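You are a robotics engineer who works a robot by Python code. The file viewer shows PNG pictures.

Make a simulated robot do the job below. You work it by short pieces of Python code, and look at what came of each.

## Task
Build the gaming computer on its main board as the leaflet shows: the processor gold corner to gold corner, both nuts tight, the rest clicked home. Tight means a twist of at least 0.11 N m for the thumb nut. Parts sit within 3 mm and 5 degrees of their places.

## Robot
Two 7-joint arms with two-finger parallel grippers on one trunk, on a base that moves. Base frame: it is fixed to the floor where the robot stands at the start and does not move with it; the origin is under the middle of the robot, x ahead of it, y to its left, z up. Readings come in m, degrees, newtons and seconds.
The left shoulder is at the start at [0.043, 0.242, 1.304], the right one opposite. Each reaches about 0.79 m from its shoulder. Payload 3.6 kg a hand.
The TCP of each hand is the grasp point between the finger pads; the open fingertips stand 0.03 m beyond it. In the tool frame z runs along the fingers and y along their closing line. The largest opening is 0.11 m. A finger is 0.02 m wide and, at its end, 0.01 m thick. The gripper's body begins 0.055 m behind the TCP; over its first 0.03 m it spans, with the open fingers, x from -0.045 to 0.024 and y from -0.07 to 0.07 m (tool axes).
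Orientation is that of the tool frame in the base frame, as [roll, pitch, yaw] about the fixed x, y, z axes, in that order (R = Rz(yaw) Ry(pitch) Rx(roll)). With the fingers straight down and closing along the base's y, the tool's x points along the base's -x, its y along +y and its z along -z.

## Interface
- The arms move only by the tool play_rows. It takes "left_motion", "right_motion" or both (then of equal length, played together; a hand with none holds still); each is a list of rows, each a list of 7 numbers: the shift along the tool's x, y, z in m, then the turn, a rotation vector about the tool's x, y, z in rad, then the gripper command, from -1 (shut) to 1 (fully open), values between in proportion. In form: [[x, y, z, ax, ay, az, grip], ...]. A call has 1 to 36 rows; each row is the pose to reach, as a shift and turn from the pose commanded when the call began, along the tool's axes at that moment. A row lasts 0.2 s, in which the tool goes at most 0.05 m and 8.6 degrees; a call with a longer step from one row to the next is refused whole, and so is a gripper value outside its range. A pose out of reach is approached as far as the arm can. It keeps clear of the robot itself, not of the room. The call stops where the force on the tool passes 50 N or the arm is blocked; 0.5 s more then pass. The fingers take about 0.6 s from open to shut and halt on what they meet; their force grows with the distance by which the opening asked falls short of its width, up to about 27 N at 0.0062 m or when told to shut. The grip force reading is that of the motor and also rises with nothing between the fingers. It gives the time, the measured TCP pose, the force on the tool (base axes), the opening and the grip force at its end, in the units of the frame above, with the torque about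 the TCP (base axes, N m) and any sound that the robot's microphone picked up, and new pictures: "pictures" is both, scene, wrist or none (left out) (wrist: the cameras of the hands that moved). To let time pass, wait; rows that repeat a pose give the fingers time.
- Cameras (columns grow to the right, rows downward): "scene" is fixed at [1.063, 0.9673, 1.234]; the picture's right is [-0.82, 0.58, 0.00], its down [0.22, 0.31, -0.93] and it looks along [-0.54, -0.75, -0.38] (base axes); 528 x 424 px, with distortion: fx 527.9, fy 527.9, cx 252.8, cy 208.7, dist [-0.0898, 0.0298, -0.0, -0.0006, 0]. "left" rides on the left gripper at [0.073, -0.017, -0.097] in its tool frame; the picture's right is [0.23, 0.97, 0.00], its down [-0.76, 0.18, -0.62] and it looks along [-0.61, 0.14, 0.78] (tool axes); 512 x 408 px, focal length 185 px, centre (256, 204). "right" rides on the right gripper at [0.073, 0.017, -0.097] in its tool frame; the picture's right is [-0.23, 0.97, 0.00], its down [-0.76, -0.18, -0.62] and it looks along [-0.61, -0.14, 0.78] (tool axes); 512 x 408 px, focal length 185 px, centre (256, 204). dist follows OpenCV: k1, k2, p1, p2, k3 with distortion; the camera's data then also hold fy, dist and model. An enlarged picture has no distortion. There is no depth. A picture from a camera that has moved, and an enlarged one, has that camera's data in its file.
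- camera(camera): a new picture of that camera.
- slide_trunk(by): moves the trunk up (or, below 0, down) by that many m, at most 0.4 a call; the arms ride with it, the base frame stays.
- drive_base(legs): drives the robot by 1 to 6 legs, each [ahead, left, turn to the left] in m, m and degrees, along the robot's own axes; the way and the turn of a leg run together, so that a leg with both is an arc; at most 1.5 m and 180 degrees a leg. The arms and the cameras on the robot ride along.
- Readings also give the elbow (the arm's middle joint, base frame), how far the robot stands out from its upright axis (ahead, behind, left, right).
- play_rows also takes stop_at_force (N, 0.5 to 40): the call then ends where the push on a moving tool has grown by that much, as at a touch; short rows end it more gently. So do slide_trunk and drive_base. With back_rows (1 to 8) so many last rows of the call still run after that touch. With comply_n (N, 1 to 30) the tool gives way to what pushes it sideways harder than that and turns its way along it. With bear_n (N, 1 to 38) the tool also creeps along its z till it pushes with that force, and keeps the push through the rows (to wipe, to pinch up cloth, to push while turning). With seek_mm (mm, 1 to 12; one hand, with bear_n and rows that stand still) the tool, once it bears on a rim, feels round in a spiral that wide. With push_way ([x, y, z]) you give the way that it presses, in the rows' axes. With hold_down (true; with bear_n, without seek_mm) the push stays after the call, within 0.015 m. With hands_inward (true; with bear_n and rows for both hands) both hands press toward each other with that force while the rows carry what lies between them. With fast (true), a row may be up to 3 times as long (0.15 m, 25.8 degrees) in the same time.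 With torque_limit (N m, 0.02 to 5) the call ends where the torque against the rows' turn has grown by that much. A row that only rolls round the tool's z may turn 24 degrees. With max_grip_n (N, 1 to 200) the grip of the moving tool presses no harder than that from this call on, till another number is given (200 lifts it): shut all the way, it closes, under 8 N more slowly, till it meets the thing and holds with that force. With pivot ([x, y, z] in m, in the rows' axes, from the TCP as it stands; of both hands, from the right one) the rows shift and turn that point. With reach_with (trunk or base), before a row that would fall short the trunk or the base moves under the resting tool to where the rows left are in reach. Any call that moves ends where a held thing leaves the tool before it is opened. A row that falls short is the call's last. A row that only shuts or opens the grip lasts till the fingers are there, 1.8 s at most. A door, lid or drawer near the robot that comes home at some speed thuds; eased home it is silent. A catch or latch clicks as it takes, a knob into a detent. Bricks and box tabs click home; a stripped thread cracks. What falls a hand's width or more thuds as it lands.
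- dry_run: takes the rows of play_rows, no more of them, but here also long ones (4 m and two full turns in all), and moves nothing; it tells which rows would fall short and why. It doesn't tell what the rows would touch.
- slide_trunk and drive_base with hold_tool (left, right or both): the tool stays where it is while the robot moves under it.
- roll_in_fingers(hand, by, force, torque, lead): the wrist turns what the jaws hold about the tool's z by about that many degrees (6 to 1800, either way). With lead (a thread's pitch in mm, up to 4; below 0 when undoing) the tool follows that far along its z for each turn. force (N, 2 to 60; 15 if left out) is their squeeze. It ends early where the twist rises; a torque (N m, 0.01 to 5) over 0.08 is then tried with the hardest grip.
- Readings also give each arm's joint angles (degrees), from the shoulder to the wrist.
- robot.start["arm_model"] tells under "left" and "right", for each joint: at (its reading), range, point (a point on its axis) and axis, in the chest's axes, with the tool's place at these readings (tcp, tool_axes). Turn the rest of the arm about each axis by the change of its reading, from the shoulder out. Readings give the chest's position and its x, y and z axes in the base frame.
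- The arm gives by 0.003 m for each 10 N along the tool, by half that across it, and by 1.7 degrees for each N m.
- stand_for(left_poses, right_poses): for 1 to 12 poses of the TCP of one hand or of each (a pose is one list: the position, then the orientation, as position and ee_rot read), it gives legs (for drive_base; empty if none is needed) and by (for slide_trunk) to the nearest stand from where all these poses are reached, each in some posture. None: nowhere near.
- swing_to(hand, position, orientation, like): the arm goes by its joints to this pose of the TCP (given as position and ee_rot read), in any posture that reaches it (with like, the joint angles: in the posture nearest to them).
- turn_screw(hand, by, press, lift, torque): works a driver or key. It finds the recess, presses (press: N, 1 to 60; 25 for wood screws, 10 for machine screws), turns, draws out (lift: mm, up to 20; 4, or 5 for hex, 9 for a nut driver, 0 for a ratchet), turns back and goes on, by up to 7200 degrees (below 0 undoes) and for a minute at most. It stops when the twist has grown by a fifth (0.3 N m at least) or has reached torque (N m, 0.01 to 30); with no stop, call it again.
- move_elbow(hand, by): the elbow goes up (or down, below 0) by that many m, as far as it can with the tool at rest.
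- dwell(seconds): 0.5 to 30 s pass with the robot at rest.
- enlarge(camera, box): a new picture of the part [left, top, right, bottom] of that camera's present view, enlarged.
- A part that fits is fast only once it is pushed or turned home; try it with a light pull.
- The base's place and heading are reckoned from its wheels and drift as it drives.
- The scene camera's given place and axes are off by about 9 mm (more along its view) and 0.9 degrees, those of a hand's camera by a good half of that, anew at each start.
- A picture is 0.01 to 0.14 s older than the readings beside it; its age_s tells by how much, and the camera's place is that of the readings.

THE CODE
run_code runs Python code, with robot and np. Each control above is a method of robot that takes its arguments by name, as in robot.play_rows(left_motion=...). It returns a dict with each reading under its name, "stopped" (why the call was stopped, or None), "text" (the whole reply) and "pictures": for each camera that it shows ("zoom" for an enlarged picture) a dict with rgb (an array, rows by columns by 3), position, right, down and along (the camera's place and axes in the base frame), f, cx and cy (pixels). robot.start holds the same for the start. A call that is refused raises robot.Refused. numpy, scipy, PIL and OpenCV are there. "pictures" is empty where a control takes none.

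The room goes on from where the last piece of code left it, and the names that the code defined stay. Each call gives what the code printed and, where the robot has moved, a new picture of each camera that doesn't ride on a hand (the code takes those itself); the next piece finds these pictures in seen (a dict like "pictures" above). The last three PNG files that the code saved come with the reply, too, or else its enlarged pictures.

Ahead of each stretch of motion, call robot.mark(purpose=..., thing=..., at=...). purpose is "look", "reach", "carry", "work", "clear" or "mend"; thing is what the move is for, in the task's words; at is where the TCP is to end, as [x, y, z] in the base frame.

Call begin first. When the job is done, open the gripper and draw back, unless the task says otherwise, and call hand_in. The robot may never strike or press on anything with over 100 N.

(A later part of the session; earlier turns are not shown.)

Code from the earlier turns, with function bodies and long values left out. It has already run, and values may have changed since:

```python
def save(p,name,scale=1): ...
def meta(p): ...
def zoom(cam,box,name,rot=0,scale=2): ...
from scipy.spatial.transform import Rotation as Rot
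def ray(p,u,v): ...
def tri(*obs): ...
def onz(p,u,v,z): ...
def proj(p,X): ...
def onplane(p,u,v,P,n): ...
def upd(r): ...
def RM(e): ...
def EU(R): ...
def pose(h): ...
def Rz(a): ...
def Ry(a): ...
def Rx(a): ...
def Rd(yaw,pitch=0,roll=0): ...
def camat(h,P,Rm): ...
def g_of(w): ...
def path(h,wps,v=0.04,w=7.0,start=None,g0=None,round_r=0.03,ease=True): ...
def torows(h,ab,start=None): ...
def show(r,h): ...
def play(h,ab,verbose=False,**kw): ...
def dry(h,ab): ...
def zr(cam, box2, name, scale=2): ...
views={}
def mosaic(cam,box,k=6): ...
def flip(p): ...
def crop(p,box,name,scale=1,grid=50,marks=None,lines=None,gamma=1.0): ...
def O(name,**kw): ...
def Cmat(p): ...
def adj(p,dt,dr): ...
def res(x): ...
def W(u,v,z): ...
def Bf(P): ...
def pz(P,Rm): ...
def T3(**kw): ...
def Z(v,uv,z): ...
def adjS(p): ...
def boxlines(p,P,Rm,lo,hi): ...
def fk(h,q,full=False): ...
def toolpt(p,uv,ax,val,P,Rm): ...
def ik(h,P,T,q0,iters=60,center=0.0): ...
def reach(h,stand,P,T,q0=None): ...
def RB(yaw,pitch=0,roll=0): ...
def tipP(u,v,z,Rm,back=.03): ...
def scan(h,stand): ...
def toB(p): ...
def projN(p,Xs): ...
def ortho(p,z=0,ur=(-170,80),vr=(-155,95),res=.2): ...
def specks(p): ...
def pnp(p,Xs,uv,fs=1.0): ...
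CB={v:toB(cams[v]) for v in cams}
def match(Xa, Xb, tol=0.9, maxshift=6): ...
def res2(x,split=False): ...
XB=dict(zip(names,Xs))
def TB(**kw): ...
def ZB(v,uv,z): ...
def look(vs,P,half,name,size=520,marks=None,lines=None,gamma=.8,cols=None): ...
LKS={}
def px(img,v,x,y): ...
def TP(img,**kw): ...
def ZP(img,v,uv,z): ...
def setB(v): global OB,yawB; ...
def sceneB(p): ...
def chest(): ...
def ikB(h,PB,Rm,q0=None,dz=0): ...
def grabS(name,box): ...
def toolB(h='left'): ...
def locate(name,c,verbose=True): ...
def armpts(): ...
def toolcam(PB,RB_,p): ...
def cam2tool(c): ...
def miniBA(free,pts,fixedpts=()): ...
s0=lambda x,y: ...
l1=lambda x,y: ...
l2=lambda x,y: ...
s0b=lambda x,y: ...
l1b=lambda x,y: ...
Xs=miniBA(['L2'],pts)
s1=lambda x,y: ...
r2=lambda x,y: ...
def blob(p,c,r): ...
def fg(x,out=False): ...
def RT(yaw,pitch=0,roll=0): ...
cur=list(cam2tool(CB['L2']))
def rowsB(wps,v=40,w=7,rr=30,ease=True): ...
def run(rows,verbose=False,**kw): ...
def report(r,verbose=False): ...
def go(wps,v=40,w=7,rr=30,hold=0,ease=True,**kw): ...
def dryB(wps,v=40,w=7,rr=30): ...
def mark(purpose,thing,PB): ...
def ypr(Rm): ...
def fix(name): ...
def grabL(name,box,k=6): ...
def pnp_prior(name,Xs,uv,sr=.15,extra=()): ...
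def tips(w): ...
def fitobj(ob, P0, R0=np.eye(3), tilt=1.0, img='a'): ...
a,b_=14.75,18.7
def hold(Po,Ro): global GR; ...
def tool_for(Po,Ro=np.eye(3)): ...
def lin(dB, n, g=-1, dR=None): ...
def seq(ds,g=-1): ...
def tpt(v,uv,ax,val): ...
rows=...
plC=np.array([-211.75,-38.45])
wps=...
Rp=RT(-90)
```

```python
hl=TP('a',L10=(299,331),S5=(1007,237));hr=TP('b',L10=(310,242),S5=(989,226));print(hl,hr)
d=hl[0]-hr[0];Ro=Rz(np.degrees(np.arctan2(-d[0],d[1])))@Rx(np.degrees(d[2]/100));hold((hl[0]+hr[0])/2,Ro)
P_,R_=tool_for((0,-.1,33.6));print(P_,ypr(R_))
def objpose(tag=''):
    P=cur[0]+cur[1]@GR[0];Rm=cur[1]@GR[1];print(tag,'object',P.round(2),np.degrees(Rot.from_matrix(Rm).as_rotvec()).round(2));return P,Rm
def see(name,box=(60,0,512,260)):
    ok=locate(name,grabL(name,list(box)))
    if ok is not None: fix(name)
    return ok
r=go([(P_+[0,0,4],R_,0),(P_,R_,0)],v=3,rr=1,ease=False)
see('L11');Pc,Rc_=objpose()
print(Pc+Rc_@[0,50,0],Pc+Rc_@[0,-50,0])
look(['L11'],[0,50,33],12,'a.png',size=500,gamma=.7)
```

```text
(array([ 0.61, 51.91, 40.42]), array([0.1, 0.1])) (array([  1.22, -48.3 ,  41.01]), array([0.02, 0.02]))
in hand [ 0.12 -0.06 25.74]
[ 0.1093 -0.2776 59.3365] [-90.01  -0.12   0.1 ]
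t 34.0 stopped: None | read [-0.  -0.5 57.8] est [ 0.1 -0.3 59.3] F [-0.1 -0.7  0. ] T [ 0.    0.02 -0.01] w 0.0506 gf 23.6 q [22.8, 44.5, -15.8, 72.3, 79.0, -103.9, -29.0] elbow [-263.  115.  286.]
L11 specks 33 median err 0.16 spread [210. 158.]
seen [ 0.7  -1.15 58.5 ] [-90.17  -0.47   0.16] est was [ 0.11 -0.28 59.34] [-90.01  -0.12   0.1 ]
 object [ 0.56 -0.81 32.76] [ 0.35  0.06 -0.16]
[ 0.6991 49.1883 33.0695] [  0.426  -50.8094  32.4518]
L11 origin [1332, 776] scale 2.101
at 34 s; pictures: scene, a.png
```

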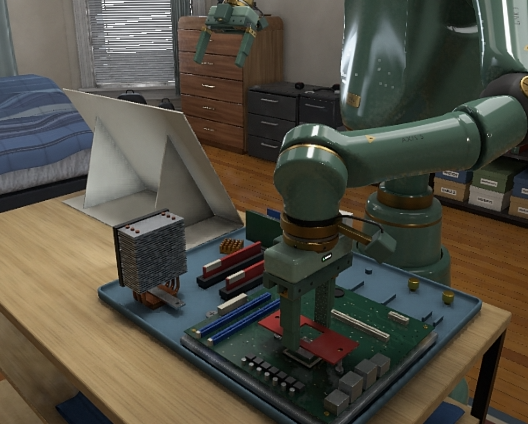

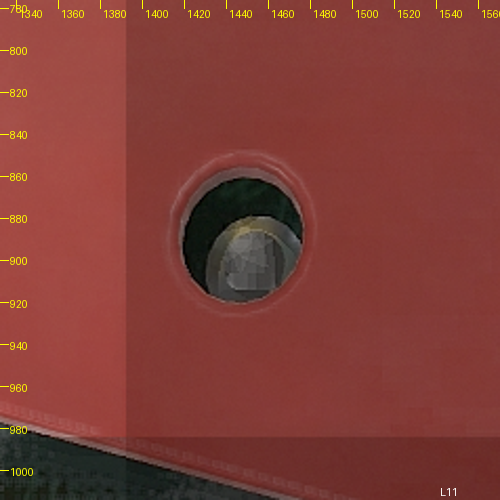

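```python
dz=[.2,1.2,2.5,4,6,9,13,17,20,22,23.3,24.2]
r=run(seq([(-.45,.5,-z) for z in dz]),stop_at_force=9)
see('L12');Pc,Rc_=objpose()
grabS('S5',[250,285,375,385])
look(['L12','S5'],[0,0,10],75,'c.png',size=750,gamma=.7)
```

```text
t 36.9 stopped: None | read [-0.1  0.  34.6] est [ 0.2 -0.6 34.3] F [-0.3  0.6  0.1] T [0.01 0.01 0.  ] w 0.0506 gf 23.5 q [23.0, 42.5, -16.7, 68.0, 75.5, -99.3, -32.7] elbow [-261.  108.  281.]
L12 specks 34 median err 0.15 spread [204. 127.]
seen [-0.61 -1.14 34.27] [-90.16  -0.52   0.15] est was [ 0.25 -0.65 34.3 ] [-90.17  -0.47   0.16]
 object [-0.74 -0.78  8.54] [ 0.4   0.04 -0.15]
L12 origin [958, -120] scale 0.636
S5 origin [-10, 20] scale 1.059
at 37 s; pictures: scene, c.png
```

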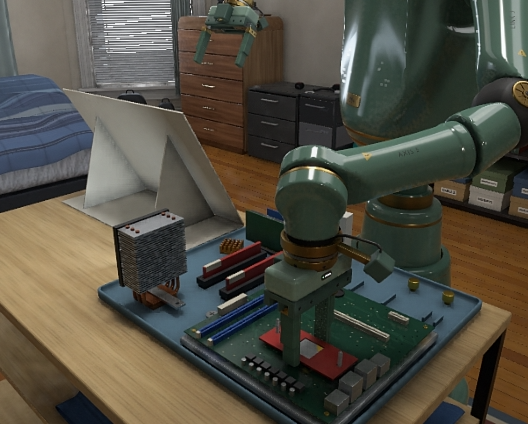

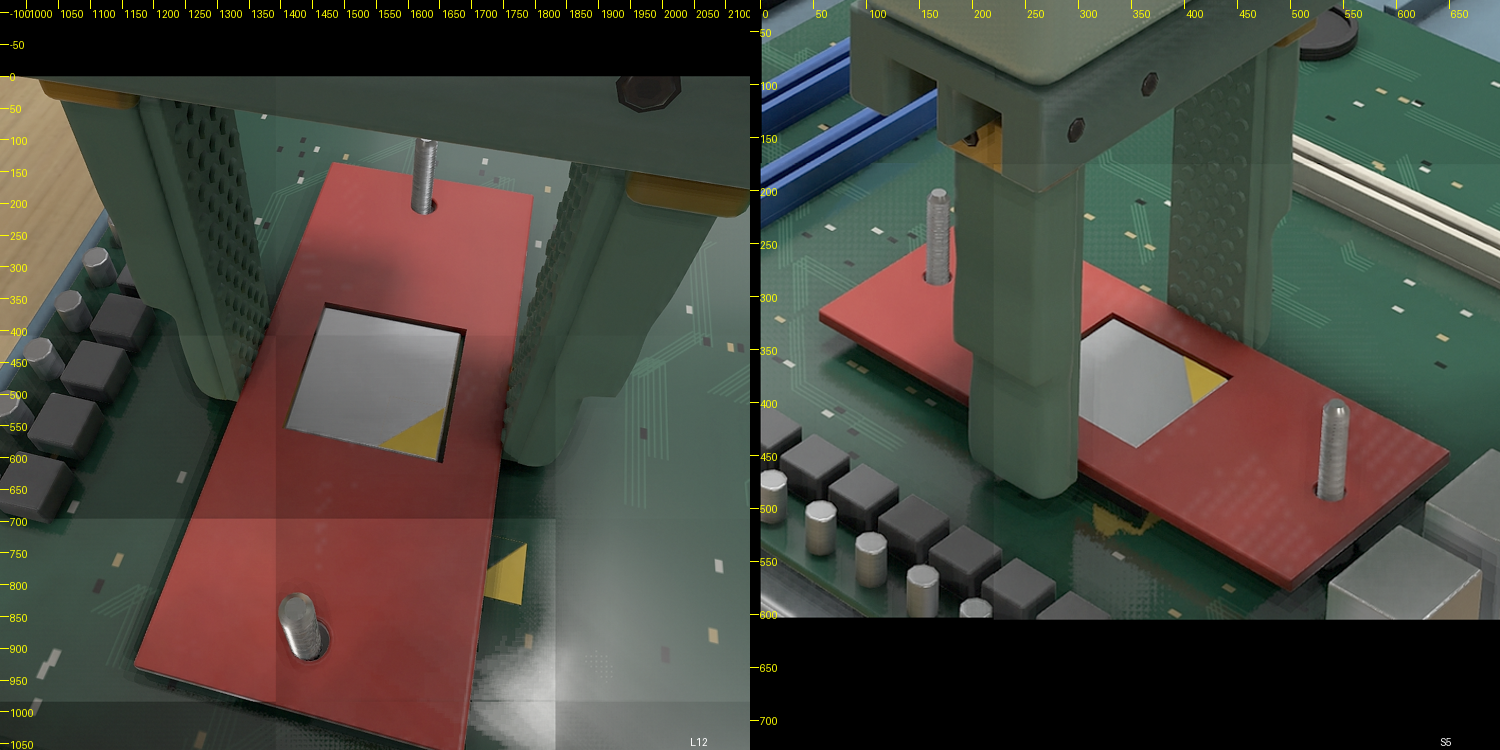

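```python
mark('work','red plate',(0,0,33))
r=run(seq([(.3,.4,-z) for z in(.5,1.2,1.9,2.6,3.2,3.2,3.2)]))
see('L12');Pc,Rc_=objpose()
grabS('S5',[250,285,375,385])
look(['L12','S5'],[0,0,10],75,'c.png',size=750,gamma=.7)
```

```text
t 38.4 stopped: None | read [-0.5  0.5 33.8] est [-0.3 -0.7 31.1] F [-1.1 -1.7  5.8] T [-0.13  0.14  0.02] w 0.0506 gf 22.9 q [23.2, 42.4, -16.6, 67.2, 75.6, -98.9, -33.4] elbow [-260.  105.  279.]
L12 specks 33 median err 0.14 spread [203. 123.]
seen [ 0.13 -0.69 33.54] [-90.08  -0.23   0.29] est was [-0.31 -0.74 31.07] [-90.16  -0.52   0.15]
 object [-0.06 -0.46  7.8 ] [ 0.11  0.18 -0.07]
L12 origin [962, -126] scale 0.633
S5 origin [-10, 20] scale 1.059
at 38 s; pictures: scene, c.png
```

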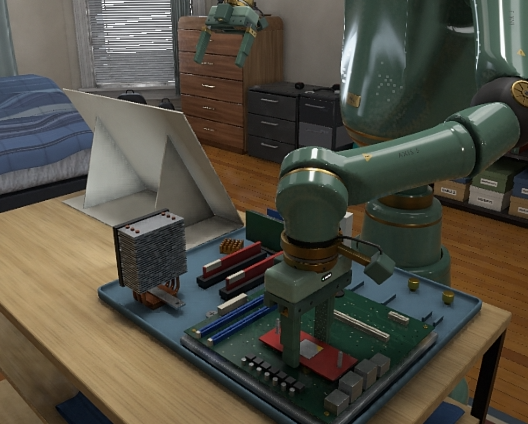

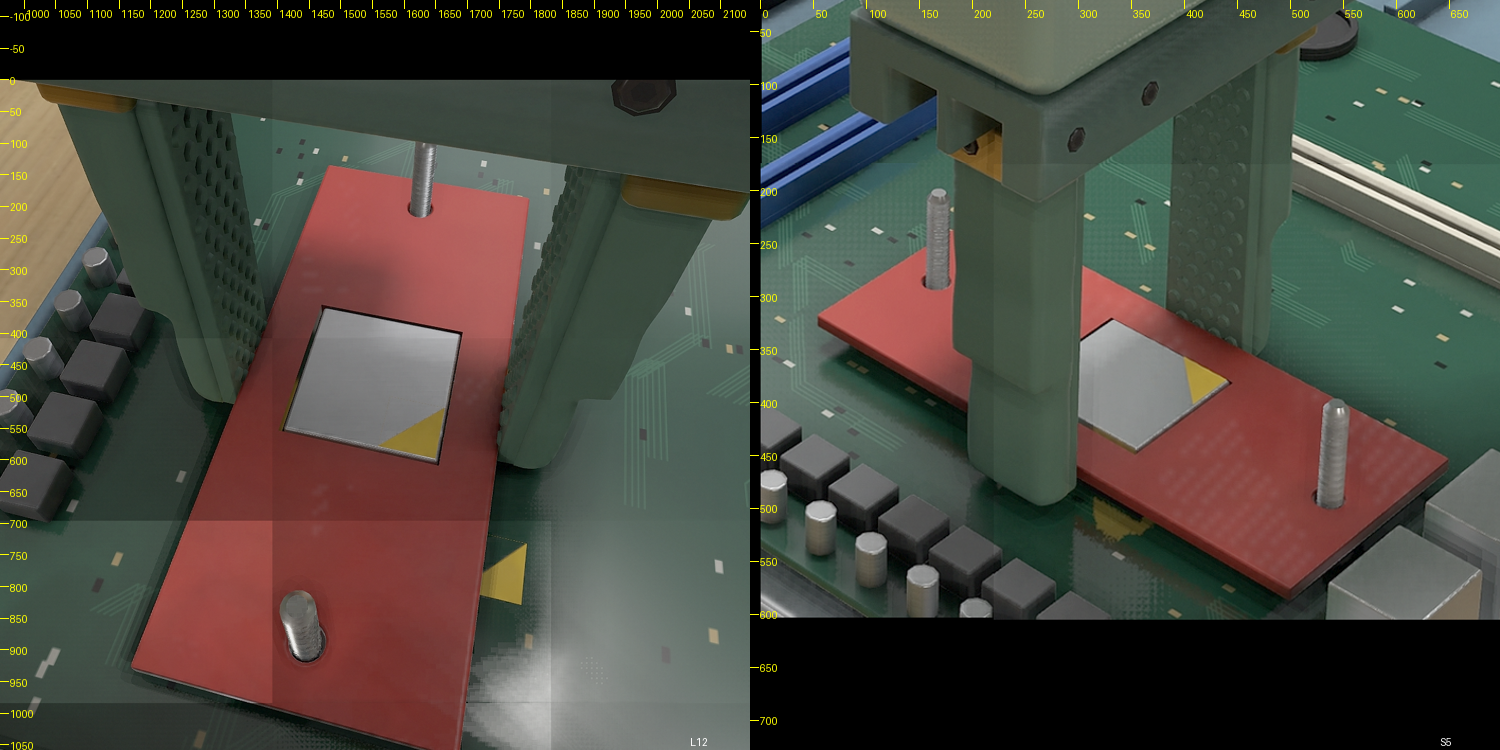

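```python
mark('clear','red plate',(0,0,70))
cur[0][2]-=1.5
r=run([[0,0,-.001,0,0,0,g_of(.055)],[0,0,-.0015,0,0,0,g_of(.060)],[0,0,-.002,0,0,0,g_of(.060)]])
coC=np.array([32.3,-274.2]);Rco=RT(-90+1.2)
wps=[((0,0,85),RT(-90),64,25),((18,-130,160),RT(-90),110),((coC[0],coC[1],165),Rco,110),((coC[0],coC[1],128),Rco,110,18)]
dryB(wps);dryB([((coC[0],coC[1],100),Rco,110)])
mark('reach','cooler',(coC[0],coC[1],100))
r=go(wps,v=42,rr=20)
see('L13',(0,0,512,290));save(CB['L13'],'a.png',.5)
```

```text
t 39.2 stopped: None | read [-0.6 -0.5 33.6] est [ 0.1 -0.7 34. ] F [-0.5 -0.2 -0.4] T [-0.06 -0.03  0.01] w 0.0603 gf 0.0 q [23.0, 42.5, -16.6, 67.7, 75.7, -99.0, -33.1] elbow [-263.  107.  280.]
14 every row is in reach
10 every row is in reach
t 42.4 stopped: None | read [  31.2 -274.1  126.3] est [  32.3 -274.2  128. ] F [ 0.1  1.2 -0.1] T [ 0.01  0.03 -0.02] w 0.1099 gf 0.0 q [58.3, 15.0, -35.4, 44.4, 71.6, -109.7, -11.6] elbow [-194.  -95.  335.]
L13 few specks 0 0
at 42 s; pictures: scene, a.png
```

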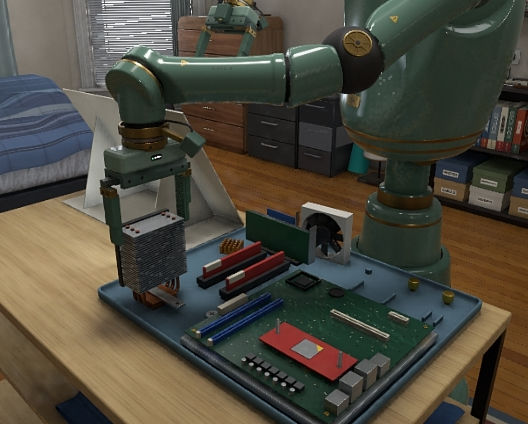

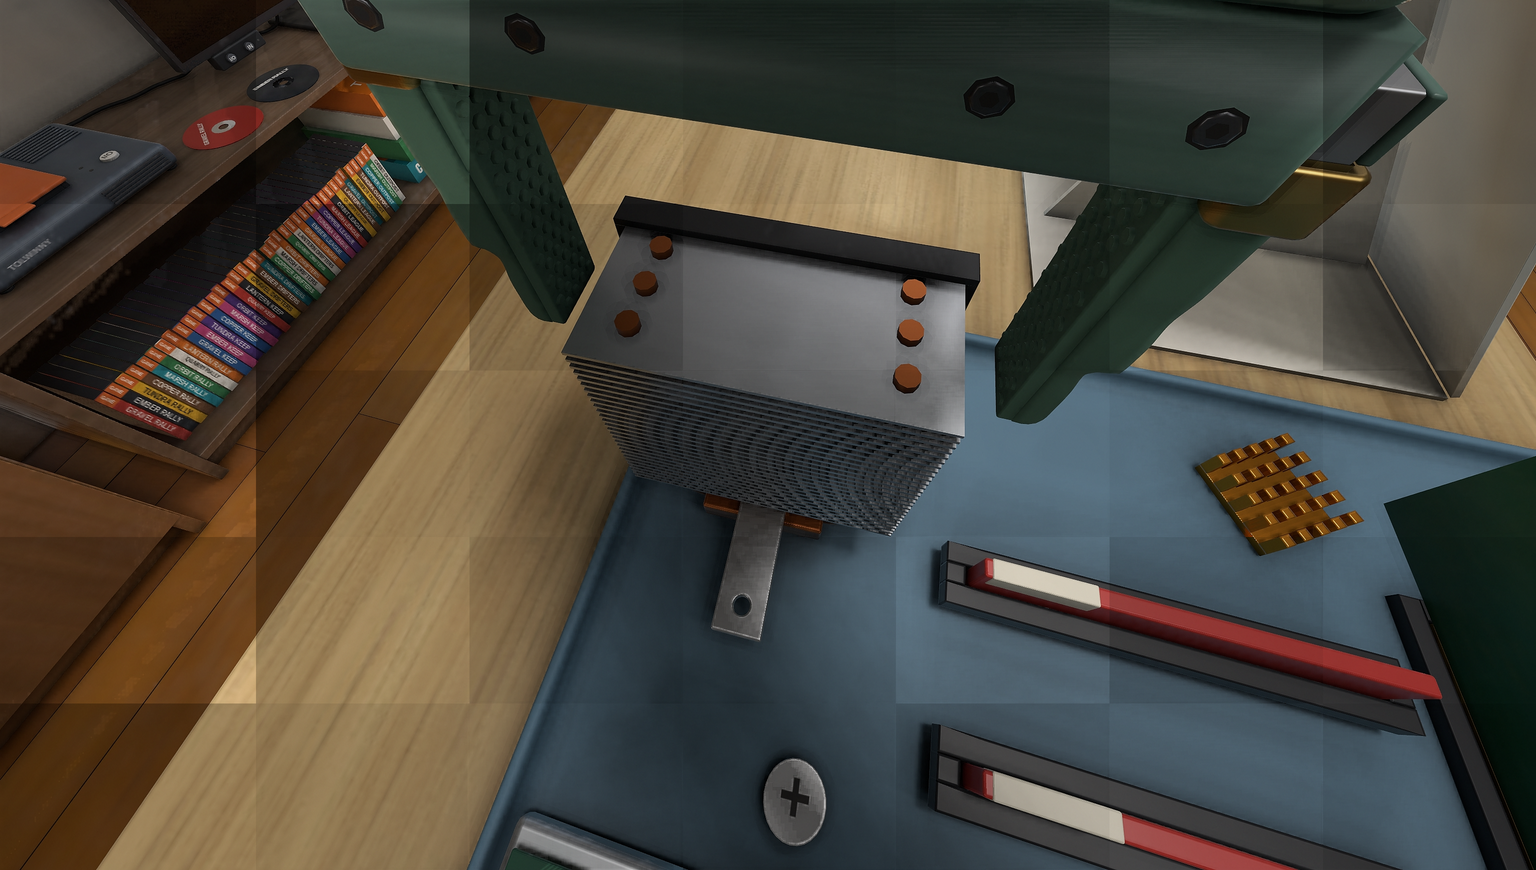

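```python
LM={**XB,**Xs}
pts=dict(p1=dict(S0=(517,139),R0=(831,107),L13=(1814,754),L2=(46,862)),p3=dict(S0=(457,115),R0=(888,95),L13=(1827,582)),p4=dict(S0=(302,219),R0=(886,56),L1=(974,44),L13=(1254,644)),p6=dict(S0=(243,191),R0=(938,46),L1=(1029,30),L13=(1322,492)),
 hole=dict(S0=(539,647),L0=(844,118),L1=(843,319),L2=(538,1576),L13=(1483,1208)),coin=dict(S0=(745,710),L0=(759,171),L1=(772,422),L13=(1590,1594)),nl=dict(S0=(582,145),L2=(223,989),L13=(1927,871)),fl=dict(S0=(283,259),L13=(1126,706),L1=(930,32)),
 gbr=dict(S0=(944,266),L1=(1494,893),L2=(2021,717),L13=(2768,1006)),
 fr_fo=dict(S0=(153,195),L13=(1250,392)),fr_fi=dict(S0=(175,205),L13=(1228,434)),fr_no=dict(S0=(470,84),L13=(1959,507)),fr_ni=dict(S0=(491,92),L13=(1959,557)))
Cx=miniBA(['L13'],pts);fix('L13')
nn=dict(p1=(870,0))
crop(CB['L13'],[1100,350,2050,950],'a.png',scale=1.3,gamma=.6)
crop(views['R1'],[450,0,1000,700],'b.png',scale=1.6,gamma=.6)
```

```text
p1 [  -0.56 -262.71  110.97] {'S0': 0.2, 'R0': 0.8, 'L13': 0.7, 'L2': 0.3}
p3 [  -0.03 -286.56  110.67] {'S0': 1.5, 'R0': 1.2, 'L13': 0.9}
p4 [  65.08 -261.25  110.54] {'S0': 0.5, 'R0': 0.9, 'L1': 0.4, 'L13': 0.2}
p6 [  65.74 -285.44  110.18] {'S0': 2.1, 'R0': 1.7, 'L1': 1.6, 'L13': 0.5}
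hole [  31.3  -224.22   -7.82] {'S0': 0.4, 'L0': 0.0, 'L1': 0.9, 'L2': 0.2, 'L13': 0.3}
coin [   1.64 -179.32  -20.26] {'S0': 1.0, 'L0': 0.7, 'L1': 0.8, 'L13': 0.2}
nl [ -13.8  -253.32  107.93] {'S0': 0.3, 'L2': 0.5, 'L13': 2.3}
fl [  77.57 -251.33  107.53] {'S0': 0.2, 'L13': 0.1, 'L1': 1.0}
gbr [-212.29 -321.8   -16.22] {'S0': 1.7, 'L1': 0.3, 'L2': 0.2, 'L13': 0.1}
fr_fo [  82.01 -300.    110.45] {'S0': 0.2, 'L13': 0.1}
fr_fi [  81.6  -291.53  110.64] {'S0': 2.3, 'L13': 0.7}
fr_no [ -15.75 -302.63  110.48] {'S0': 0.4, 'L13': 0.2}
fr_ni [ -15.86 -294.32  110.52] {'S0': 1.9, 'L13': 0.3}
seen [  31.4  -274.99  126.13] [-89.34  -0.29  -0.18] est was [  32.3 -274.2  128. ] [-88.8  -0.    0. ]
at 42 s; pictures: a.png, b.png
```

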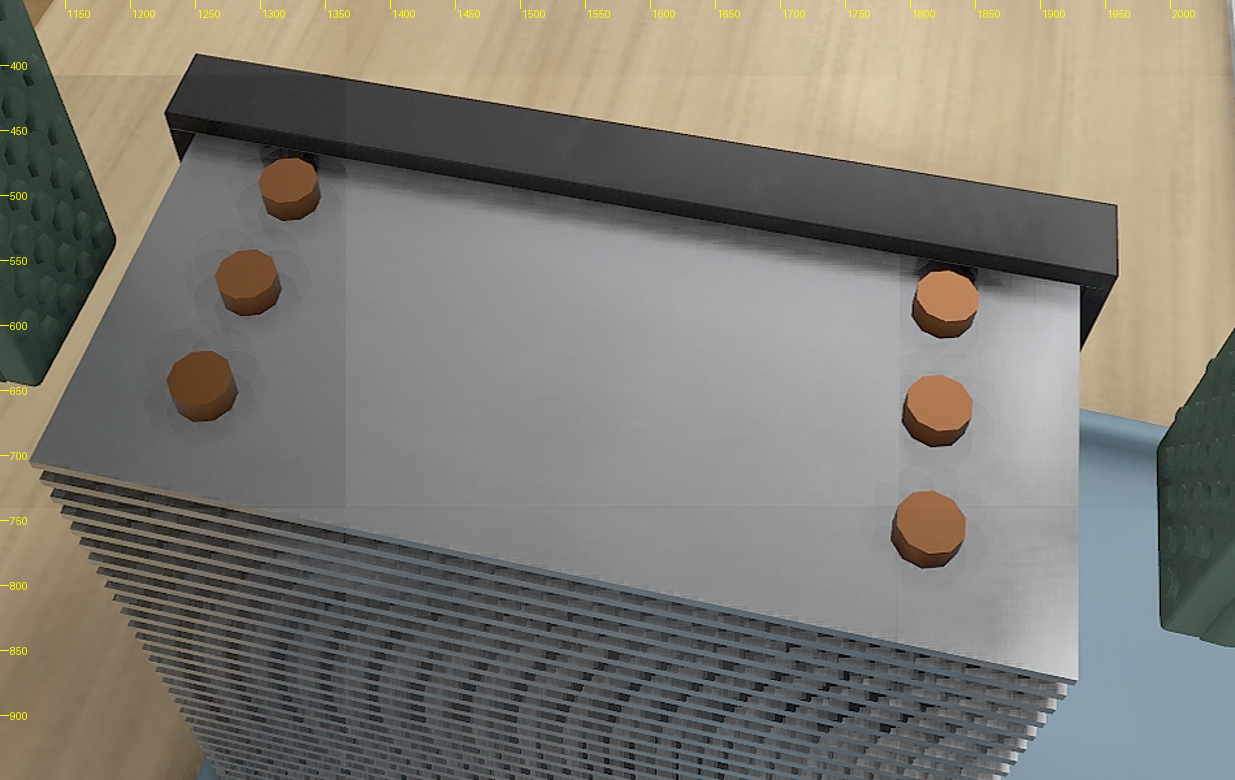

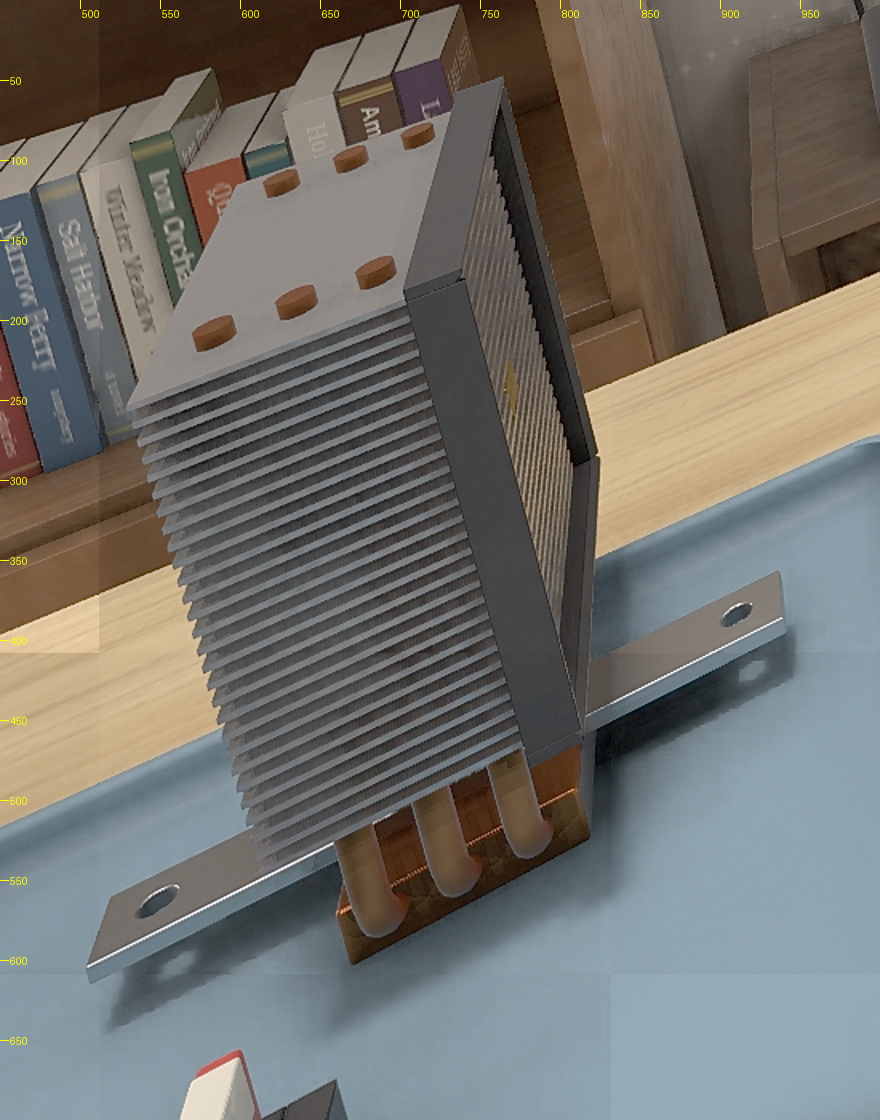

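```python
coC=np.array([32.4,-274.2]);Rco=RT(-90+1.25)
r=go([((coC[0],coC[1],100),Rco,110),((coC[0],coC[1],100),Rco,98)],v=12,rr=1)
r=run([[0,0,0,0,0,0,-1]]*2,max_grip_n=200)
if .086<r['left_gripper_width']<.094:
    mark('carry','cooler',(0,0,132))
    wps=[((coC[0],coC[1]+2,168),Rco,0,20),((15,-130,178),RT(-90)),((0,0,172),RT(-90)),((0,0,149),RT(-90),0,12)];dryB(wps,v=32,rr=15)
    r=go(wps,v=32,rr=15)
    see('L14',(0,0,512,290))
    grabS('S6',[245,215,375,385])
    views['R3']=flip(mosaic('right',[380,90,512,200]));c=dict(views['R3']);c.update({k:CB['R2'][k] for k in('position','right','down','along')});locate('R3',c);print(CB['R3']['position'])
    look(['L14','S6','R3'],[0,50,36],18,'a.png',size=600,gamma=.7)
    look(['S6','R3'],[0,-50,36],18,'b.png',size=600,gamma=.7)
    look(['L14','S6'],[0,0,100],85,'c.png',size=800,gamma=.7)
```

```text
t 44.1 stopped: None | read [  30.4 -272.6  100.6] est [  32.4 -274.2  100. ] F [-0.9 -0.  -0.9] T [0.04 0.   0.01] w 0.0981 gf 0.0 q [58.7, 13.4, -36.3, 37.4, 68.7, -102.6, -16.5] elbow [-198. -101.  335.]
t 45.5 stopped: None | read [  30.6 -272.3  100.8] est [  32.4 -274.2  100. ] F [ 0.1  1.2 -0.5] T [0.02 0.07 0.  ] w 0.0919 gf 26.8 q [58.6, 13.5, -36.2, 37.7, 68.8, -102.7, -16.4] elbow [-198. -101.  333.]
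16 every row is in reach
t 49.2 stopped: None | read [ -1.6   1.9 147.9] est [  0.  -0. 149.] F [ 0.9  0.9 -3.7] T [ 0.02  0.03 -0.01] w 0.0919 gf 27.2 q [22.5, 49.6, -9.0, 85.7, 93.3, -123.1, -14.1] elbow [-255.  140.  310.]
L14 specks 24 median err 0.17 spread [212. 156.]
seen [ -1.99   1.38 148.01] [-89.59   0.06  -0.04] est was [  0.  -0. 149.] [-90.  -0.   0.]
R3 specks 38 median err 0.10 spread [216. 211.]
[-504.7387 -571.8694  350.0776]
L14 origin [1356, 1066] scale 2.727
S6 origin [490, 706] scale 3.279
R3 origin [317, 317] scale 8.696
S6 origin [117, 516] scale 3.614
R3 origin [512, 293] scale 8.696
L14 origin [955, 135] scale 0.683
S6 origin [-34, -4] scale 0.936
at 49 s; pictures: scene, a.png, b.png, c.png
```

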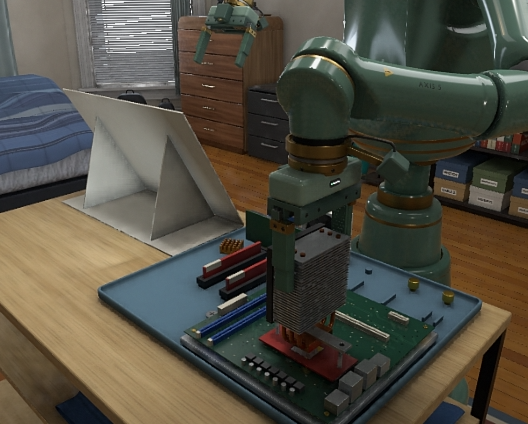

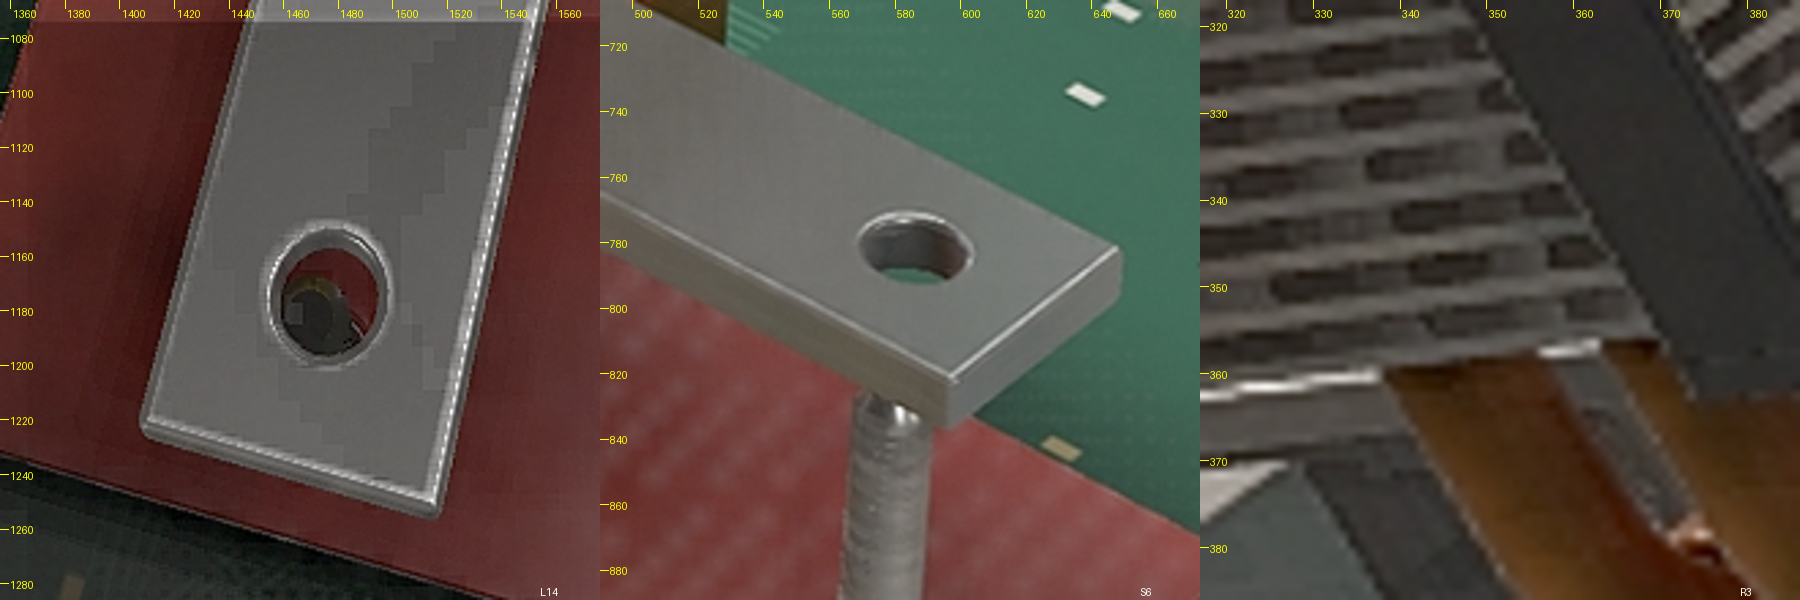

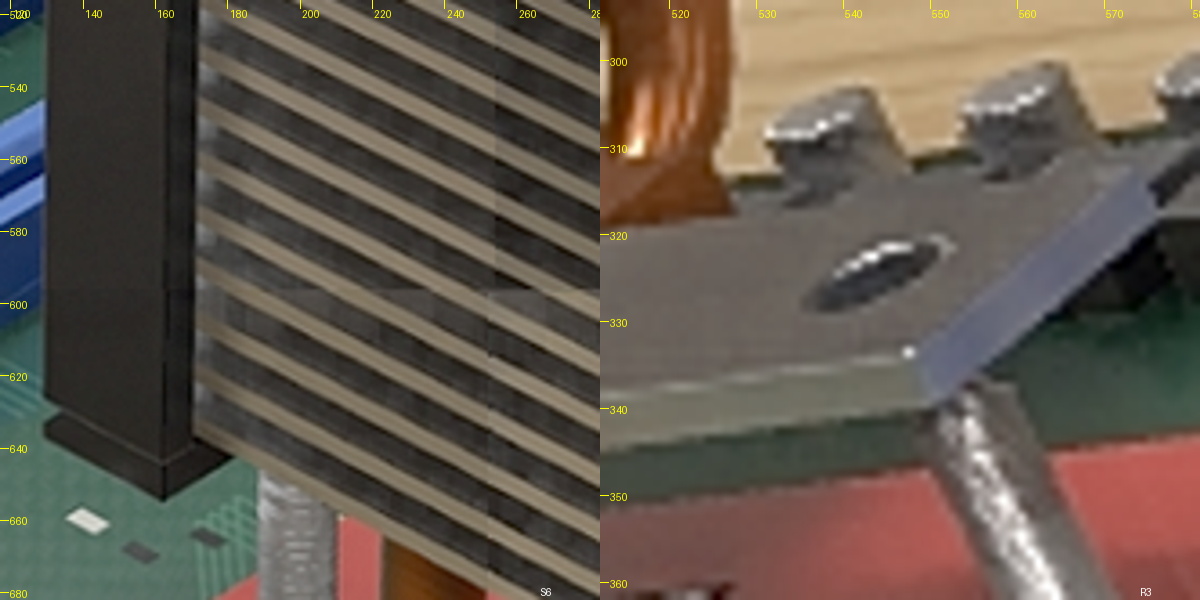

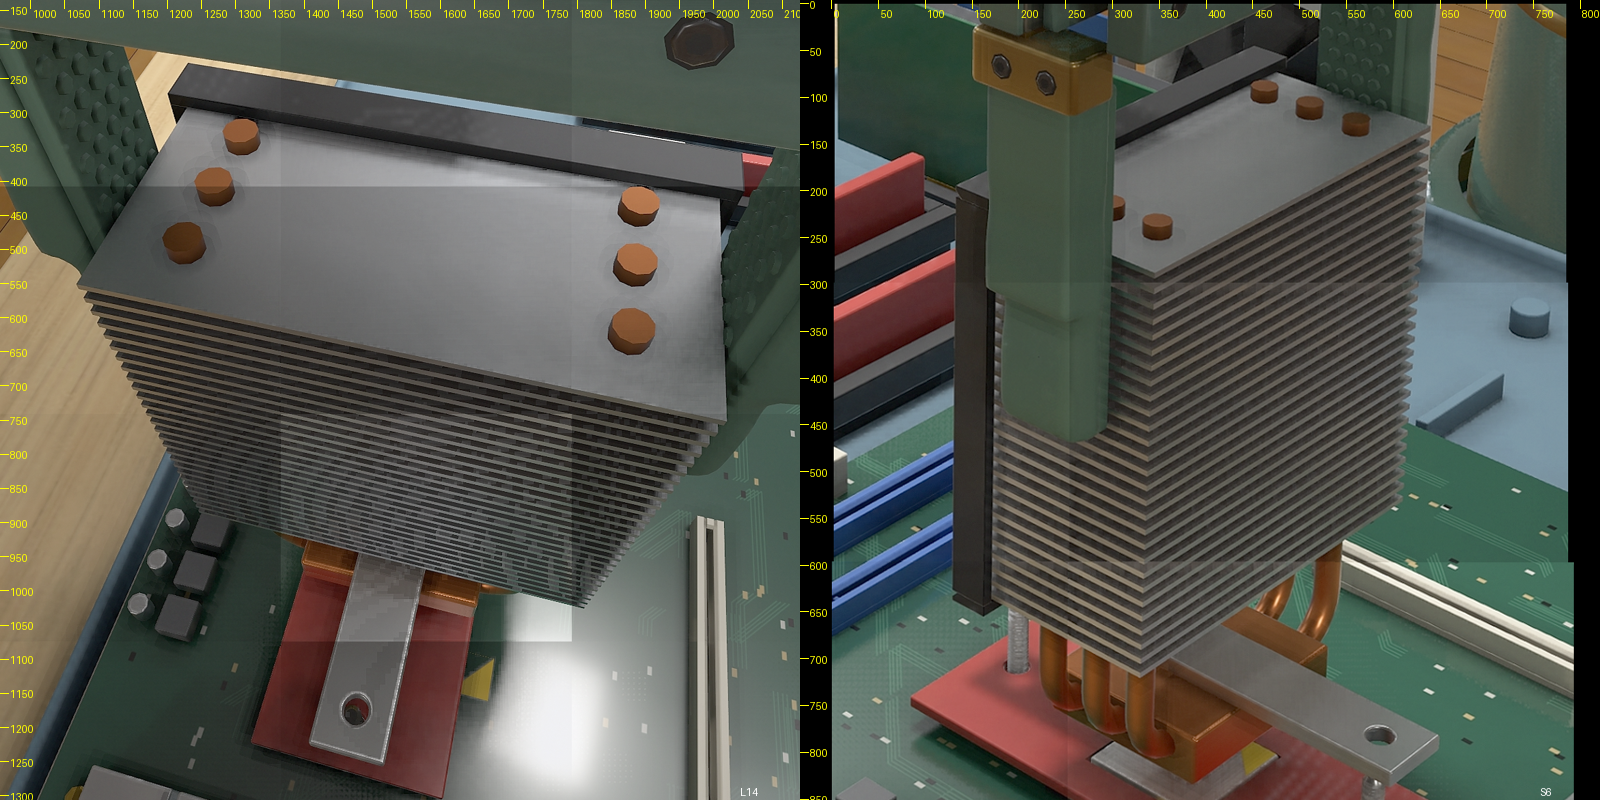

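```python
CM={k:Rz(-1.25)@(v-np.array([32.4,-274.2,-23.8])) for k,v in Cx.items() if k not in('coin','gbr')};print({k:v.round(1) for k,v in CM.items()})
LA=LKS['a'];LB=LKS['b'];LC=LKS['c']
ob=[('L14',CM['hole'],px('a','L14',329,293)),('S6',CM['hole'],px('a','S6',916,247)),('R3',(0,-50,16),px('b','R3',878,274)),
 ('L14',CM['nl'],px('c','L14',727,418)),('L14',CM['fl'],px('c','L14',76,284)),('S6',CM['nl'],px('c','S6',1430,128)),('S6',CM['fl'],px('c','S6',1155,273)),
 ('L14',CM['fr_fo'],px('c','L14',188,63)),('L14',CM['fr_no'],px('c','L14',742,153)),('S6',CM['fr_no'],px('c','S6',1255,46))]
Po,Ro=fitobj(ob,(0,0,24),img=None,tilt=2);hold(Po,Ro)
P_,R_=tool_for((0,-.1,18.6));print(P_,ypr(R_))
r=go([(P_+[0,0,3],R_,0),(P_,R_,0)],v=2.5,rr=1,ease=False)
see('L15',(0,0,512,290));Pc,Rc_=objpose();print(Pc+Rc_@[0,50,12],Pc+Rc_@[0,-50,12])
look(['L15'],[0,50,33],12,'a.png',size=500,gamma=.6)
```

```text
{'p1': array([-32.7,  12.2, 134.8]), 'p3': array([-32.7, -11.7, 134.5]), 'p4': array([ 33. ,  12.2, 134.3]), 'p6': array([ 33.1, -12. , 134. ]), 'hole': array([-0., 50., 16.]), 'nl': array([-45.7,  21.9, 131.7]), 'fl': array([ 45.7,  21.9, 131.3]), 'fr_fo': array([ 49. , -26.9, 134.2]), 'fr_fi': array([ 48.8, -18.4, 134.4]), 'fr_no': array([-48.8, -27.4, 134.3]), 'fr_ni': array([-48.7, -19.1, 134.3])}
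object [-1.42 -0.32 23.76] rotvec [ 0.08 -0.26 -0.01] res [0.9 2.8 1.3 5.  6.  3.8 2.5 1.6 1.7 1.3]
in hand [ -1.56   0.48 124.25]
[ -0.0102   1.7687 142.8486] [-89.58   0.14   0.22]
t 50.0 stopped: None | read [ -1.5   1.3 143.5] est [ -0.    1.8 142.8] F [-0.5 -0.8 -3.6] T [ 0.02 -0.    0.  ] w 0.0919 gf 27.0 q [22.8, 49.1, -9.1, 84.5, 92.9, -122.6, -15.2] elbow [-253.  134.  301.]
L15 specks 24 median err 0.17 spread [212. 156.]
seen [ -0.71   1.04 144.14] [-89.63   0.36   0.36] est was [ -0.01   1.77 142.85] [-89.58   0.14   0.22]
 object [-0.99 -1.31 19.9 ] [-0.22  0.13 -0.05]
[-0.924  48.74   31.7104] [ -1.0071 -51.2593  32.0903]
L15 origin [1394, 1108] scale 3.378
at 50 s; pictures: scene, a.png
```

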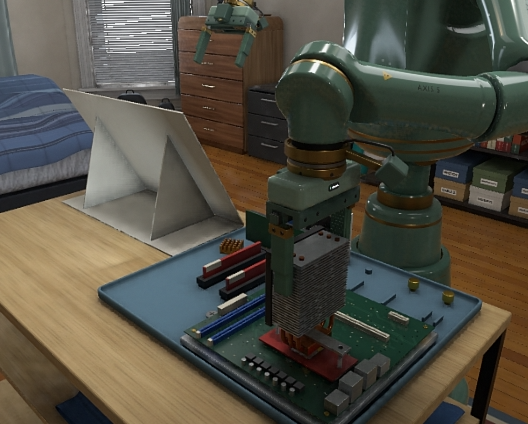

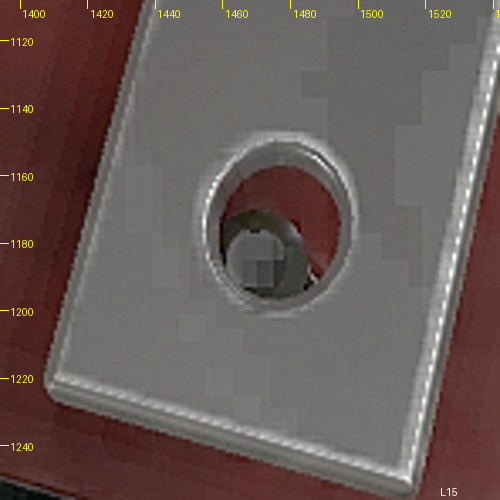

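```python
r=run(seq([(.5,.6,-.4),(.85,1.0,-1.0),(.85,1.0,-1.2)]))
see('L15',(0,0,512,290));Pc,Rc_=objpose();e=(Pc+Rc_@[0,0,12]);print(Pc+Rc_@[0,50,12],Pc+Rc_@[0,-50,12])
if np.hypot(e[0],e[1]+.1)<.8:
    H=Pc[2]-8.6;c_=-.6*(e[:2]+[0,.1])
    r=run(seq([(c_[0],c_[1],-z) for z in(.8,2,3.2,5,7,H-1.5,H)]),stop_at_force=10)
    see('L15',(0,0,512,290));Pc,Rc_=objpose()
    grabS('S6',[245,290,375,385]);look(['L15','S6'],[0,20,20],55,'a.png',size=700,gamma=.6)
```

```text
t 50.7 stopped: None | read [  0.5   3.4 140.8] est [  0.1   2.  142.9] F [-0.3  0.1 -3.6] T [ 0.03 -0.02  0.05] w 0.0919 gf 27.1 q [22.9, 48.9, -9.0, 84.0, 92.5, -122.3, -15.7] elbow [-253.  134.  301.]
L15 specks 21 median err 0.16 spread [199. 156.]
seen [  0.39   1.82 142.13] [-89.61   0.34   0.46] est was [  0.14   2.04 142.94] [-89.63   0.36   0.36]
 object [-0.1  -0.49 17.89] [-0.2   0.23 -0.03]
[-0.0253 49.5494 29.7089] [ -0.0819 -50.4499  30.0645]
t 52.5 stopped: None | read [  0.5   3.4 132.2] est [  0.4   2.  132.8] F [-0.5 -0.  -2.6] T [ 0.    0.02 -0.02] w 0.0919 gf 26.9 q [22.4, 48.3, -8.9, 83.0, 90.9, -120.8, -17.3] elbow [-256.  137.  299.]
L15 specks 21 median err 0.13 spread [199. 156.]
seen [  0.63   2.87 133.84] [-89.62   0.37   0.45] est was [  0.42   2.03 132.84] [-89.61   0.34   0.46]
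 object [0.16 0.5  9.61] [-0.23  0.22 -0.04]
L15 origin [1219, 685] scale 1.151
S6 origin [184, 80] scale 1.316
at 53 s; pictures: scene, a.png
```

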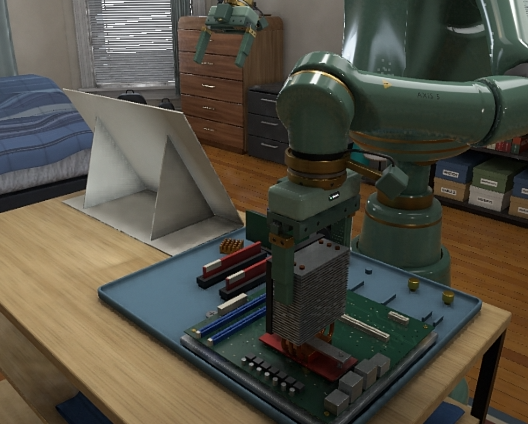

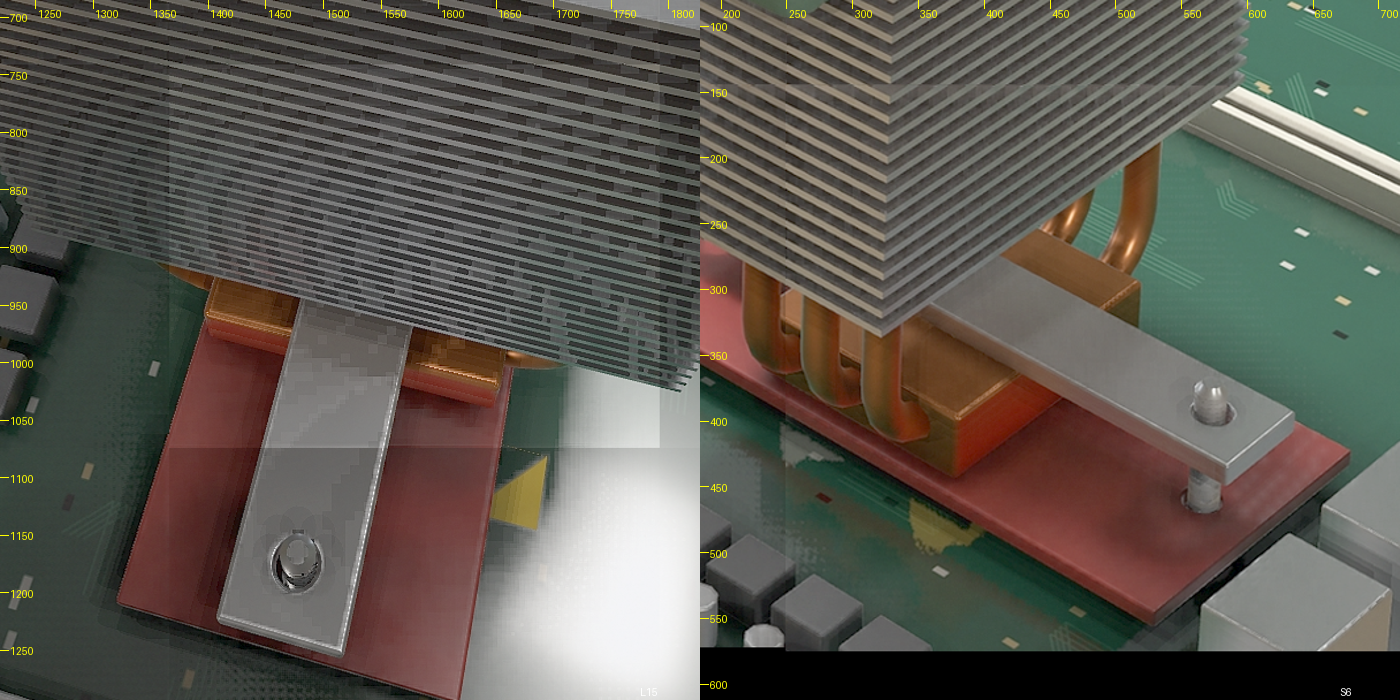

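```python
r=run(seq([(-.1,-.4,-z) for z in(.8,1.6,2.4,3.2,3.6,3.6,3.6)]))
see('L15',(0,0,512,290));Pc,Rc_=objpose()
look(['S0','L0','L8'],[-273.6,1.6,-14],16,'a.png',size=600,gamma=.7)
```

```text
t 54.0 stopped: None | read [  0.7   3.1 133.6] est [  0.5   2.5 130.2] F [-0.6 -1.7  3.1] T [-0.02 -0.02  0.  ] w 0.0919 gf 27.2 q [22.3, 48.2, -8.9, 83.0, 90.5, -120.3, -17.7] elbow [-260.  136.  300.]
L15 specks 21 median err 0.11 spread [199. 156.]
seen [  0.35   2.5  133.12] [-89.64   0.47   0.28] est was [  0.53   2.47 130.24] [-89.62   0.37   0.45]
 object [ 0.24 -0.09  8.89] [-0.33  0.06 -0.06]
S0 origin [1886, 482] scale 5.128
L0 origin [285, 615] scale 7.059
L8 origin [1843, 829] scale 2.182
at 54 s; pictures: scene, a.png
```

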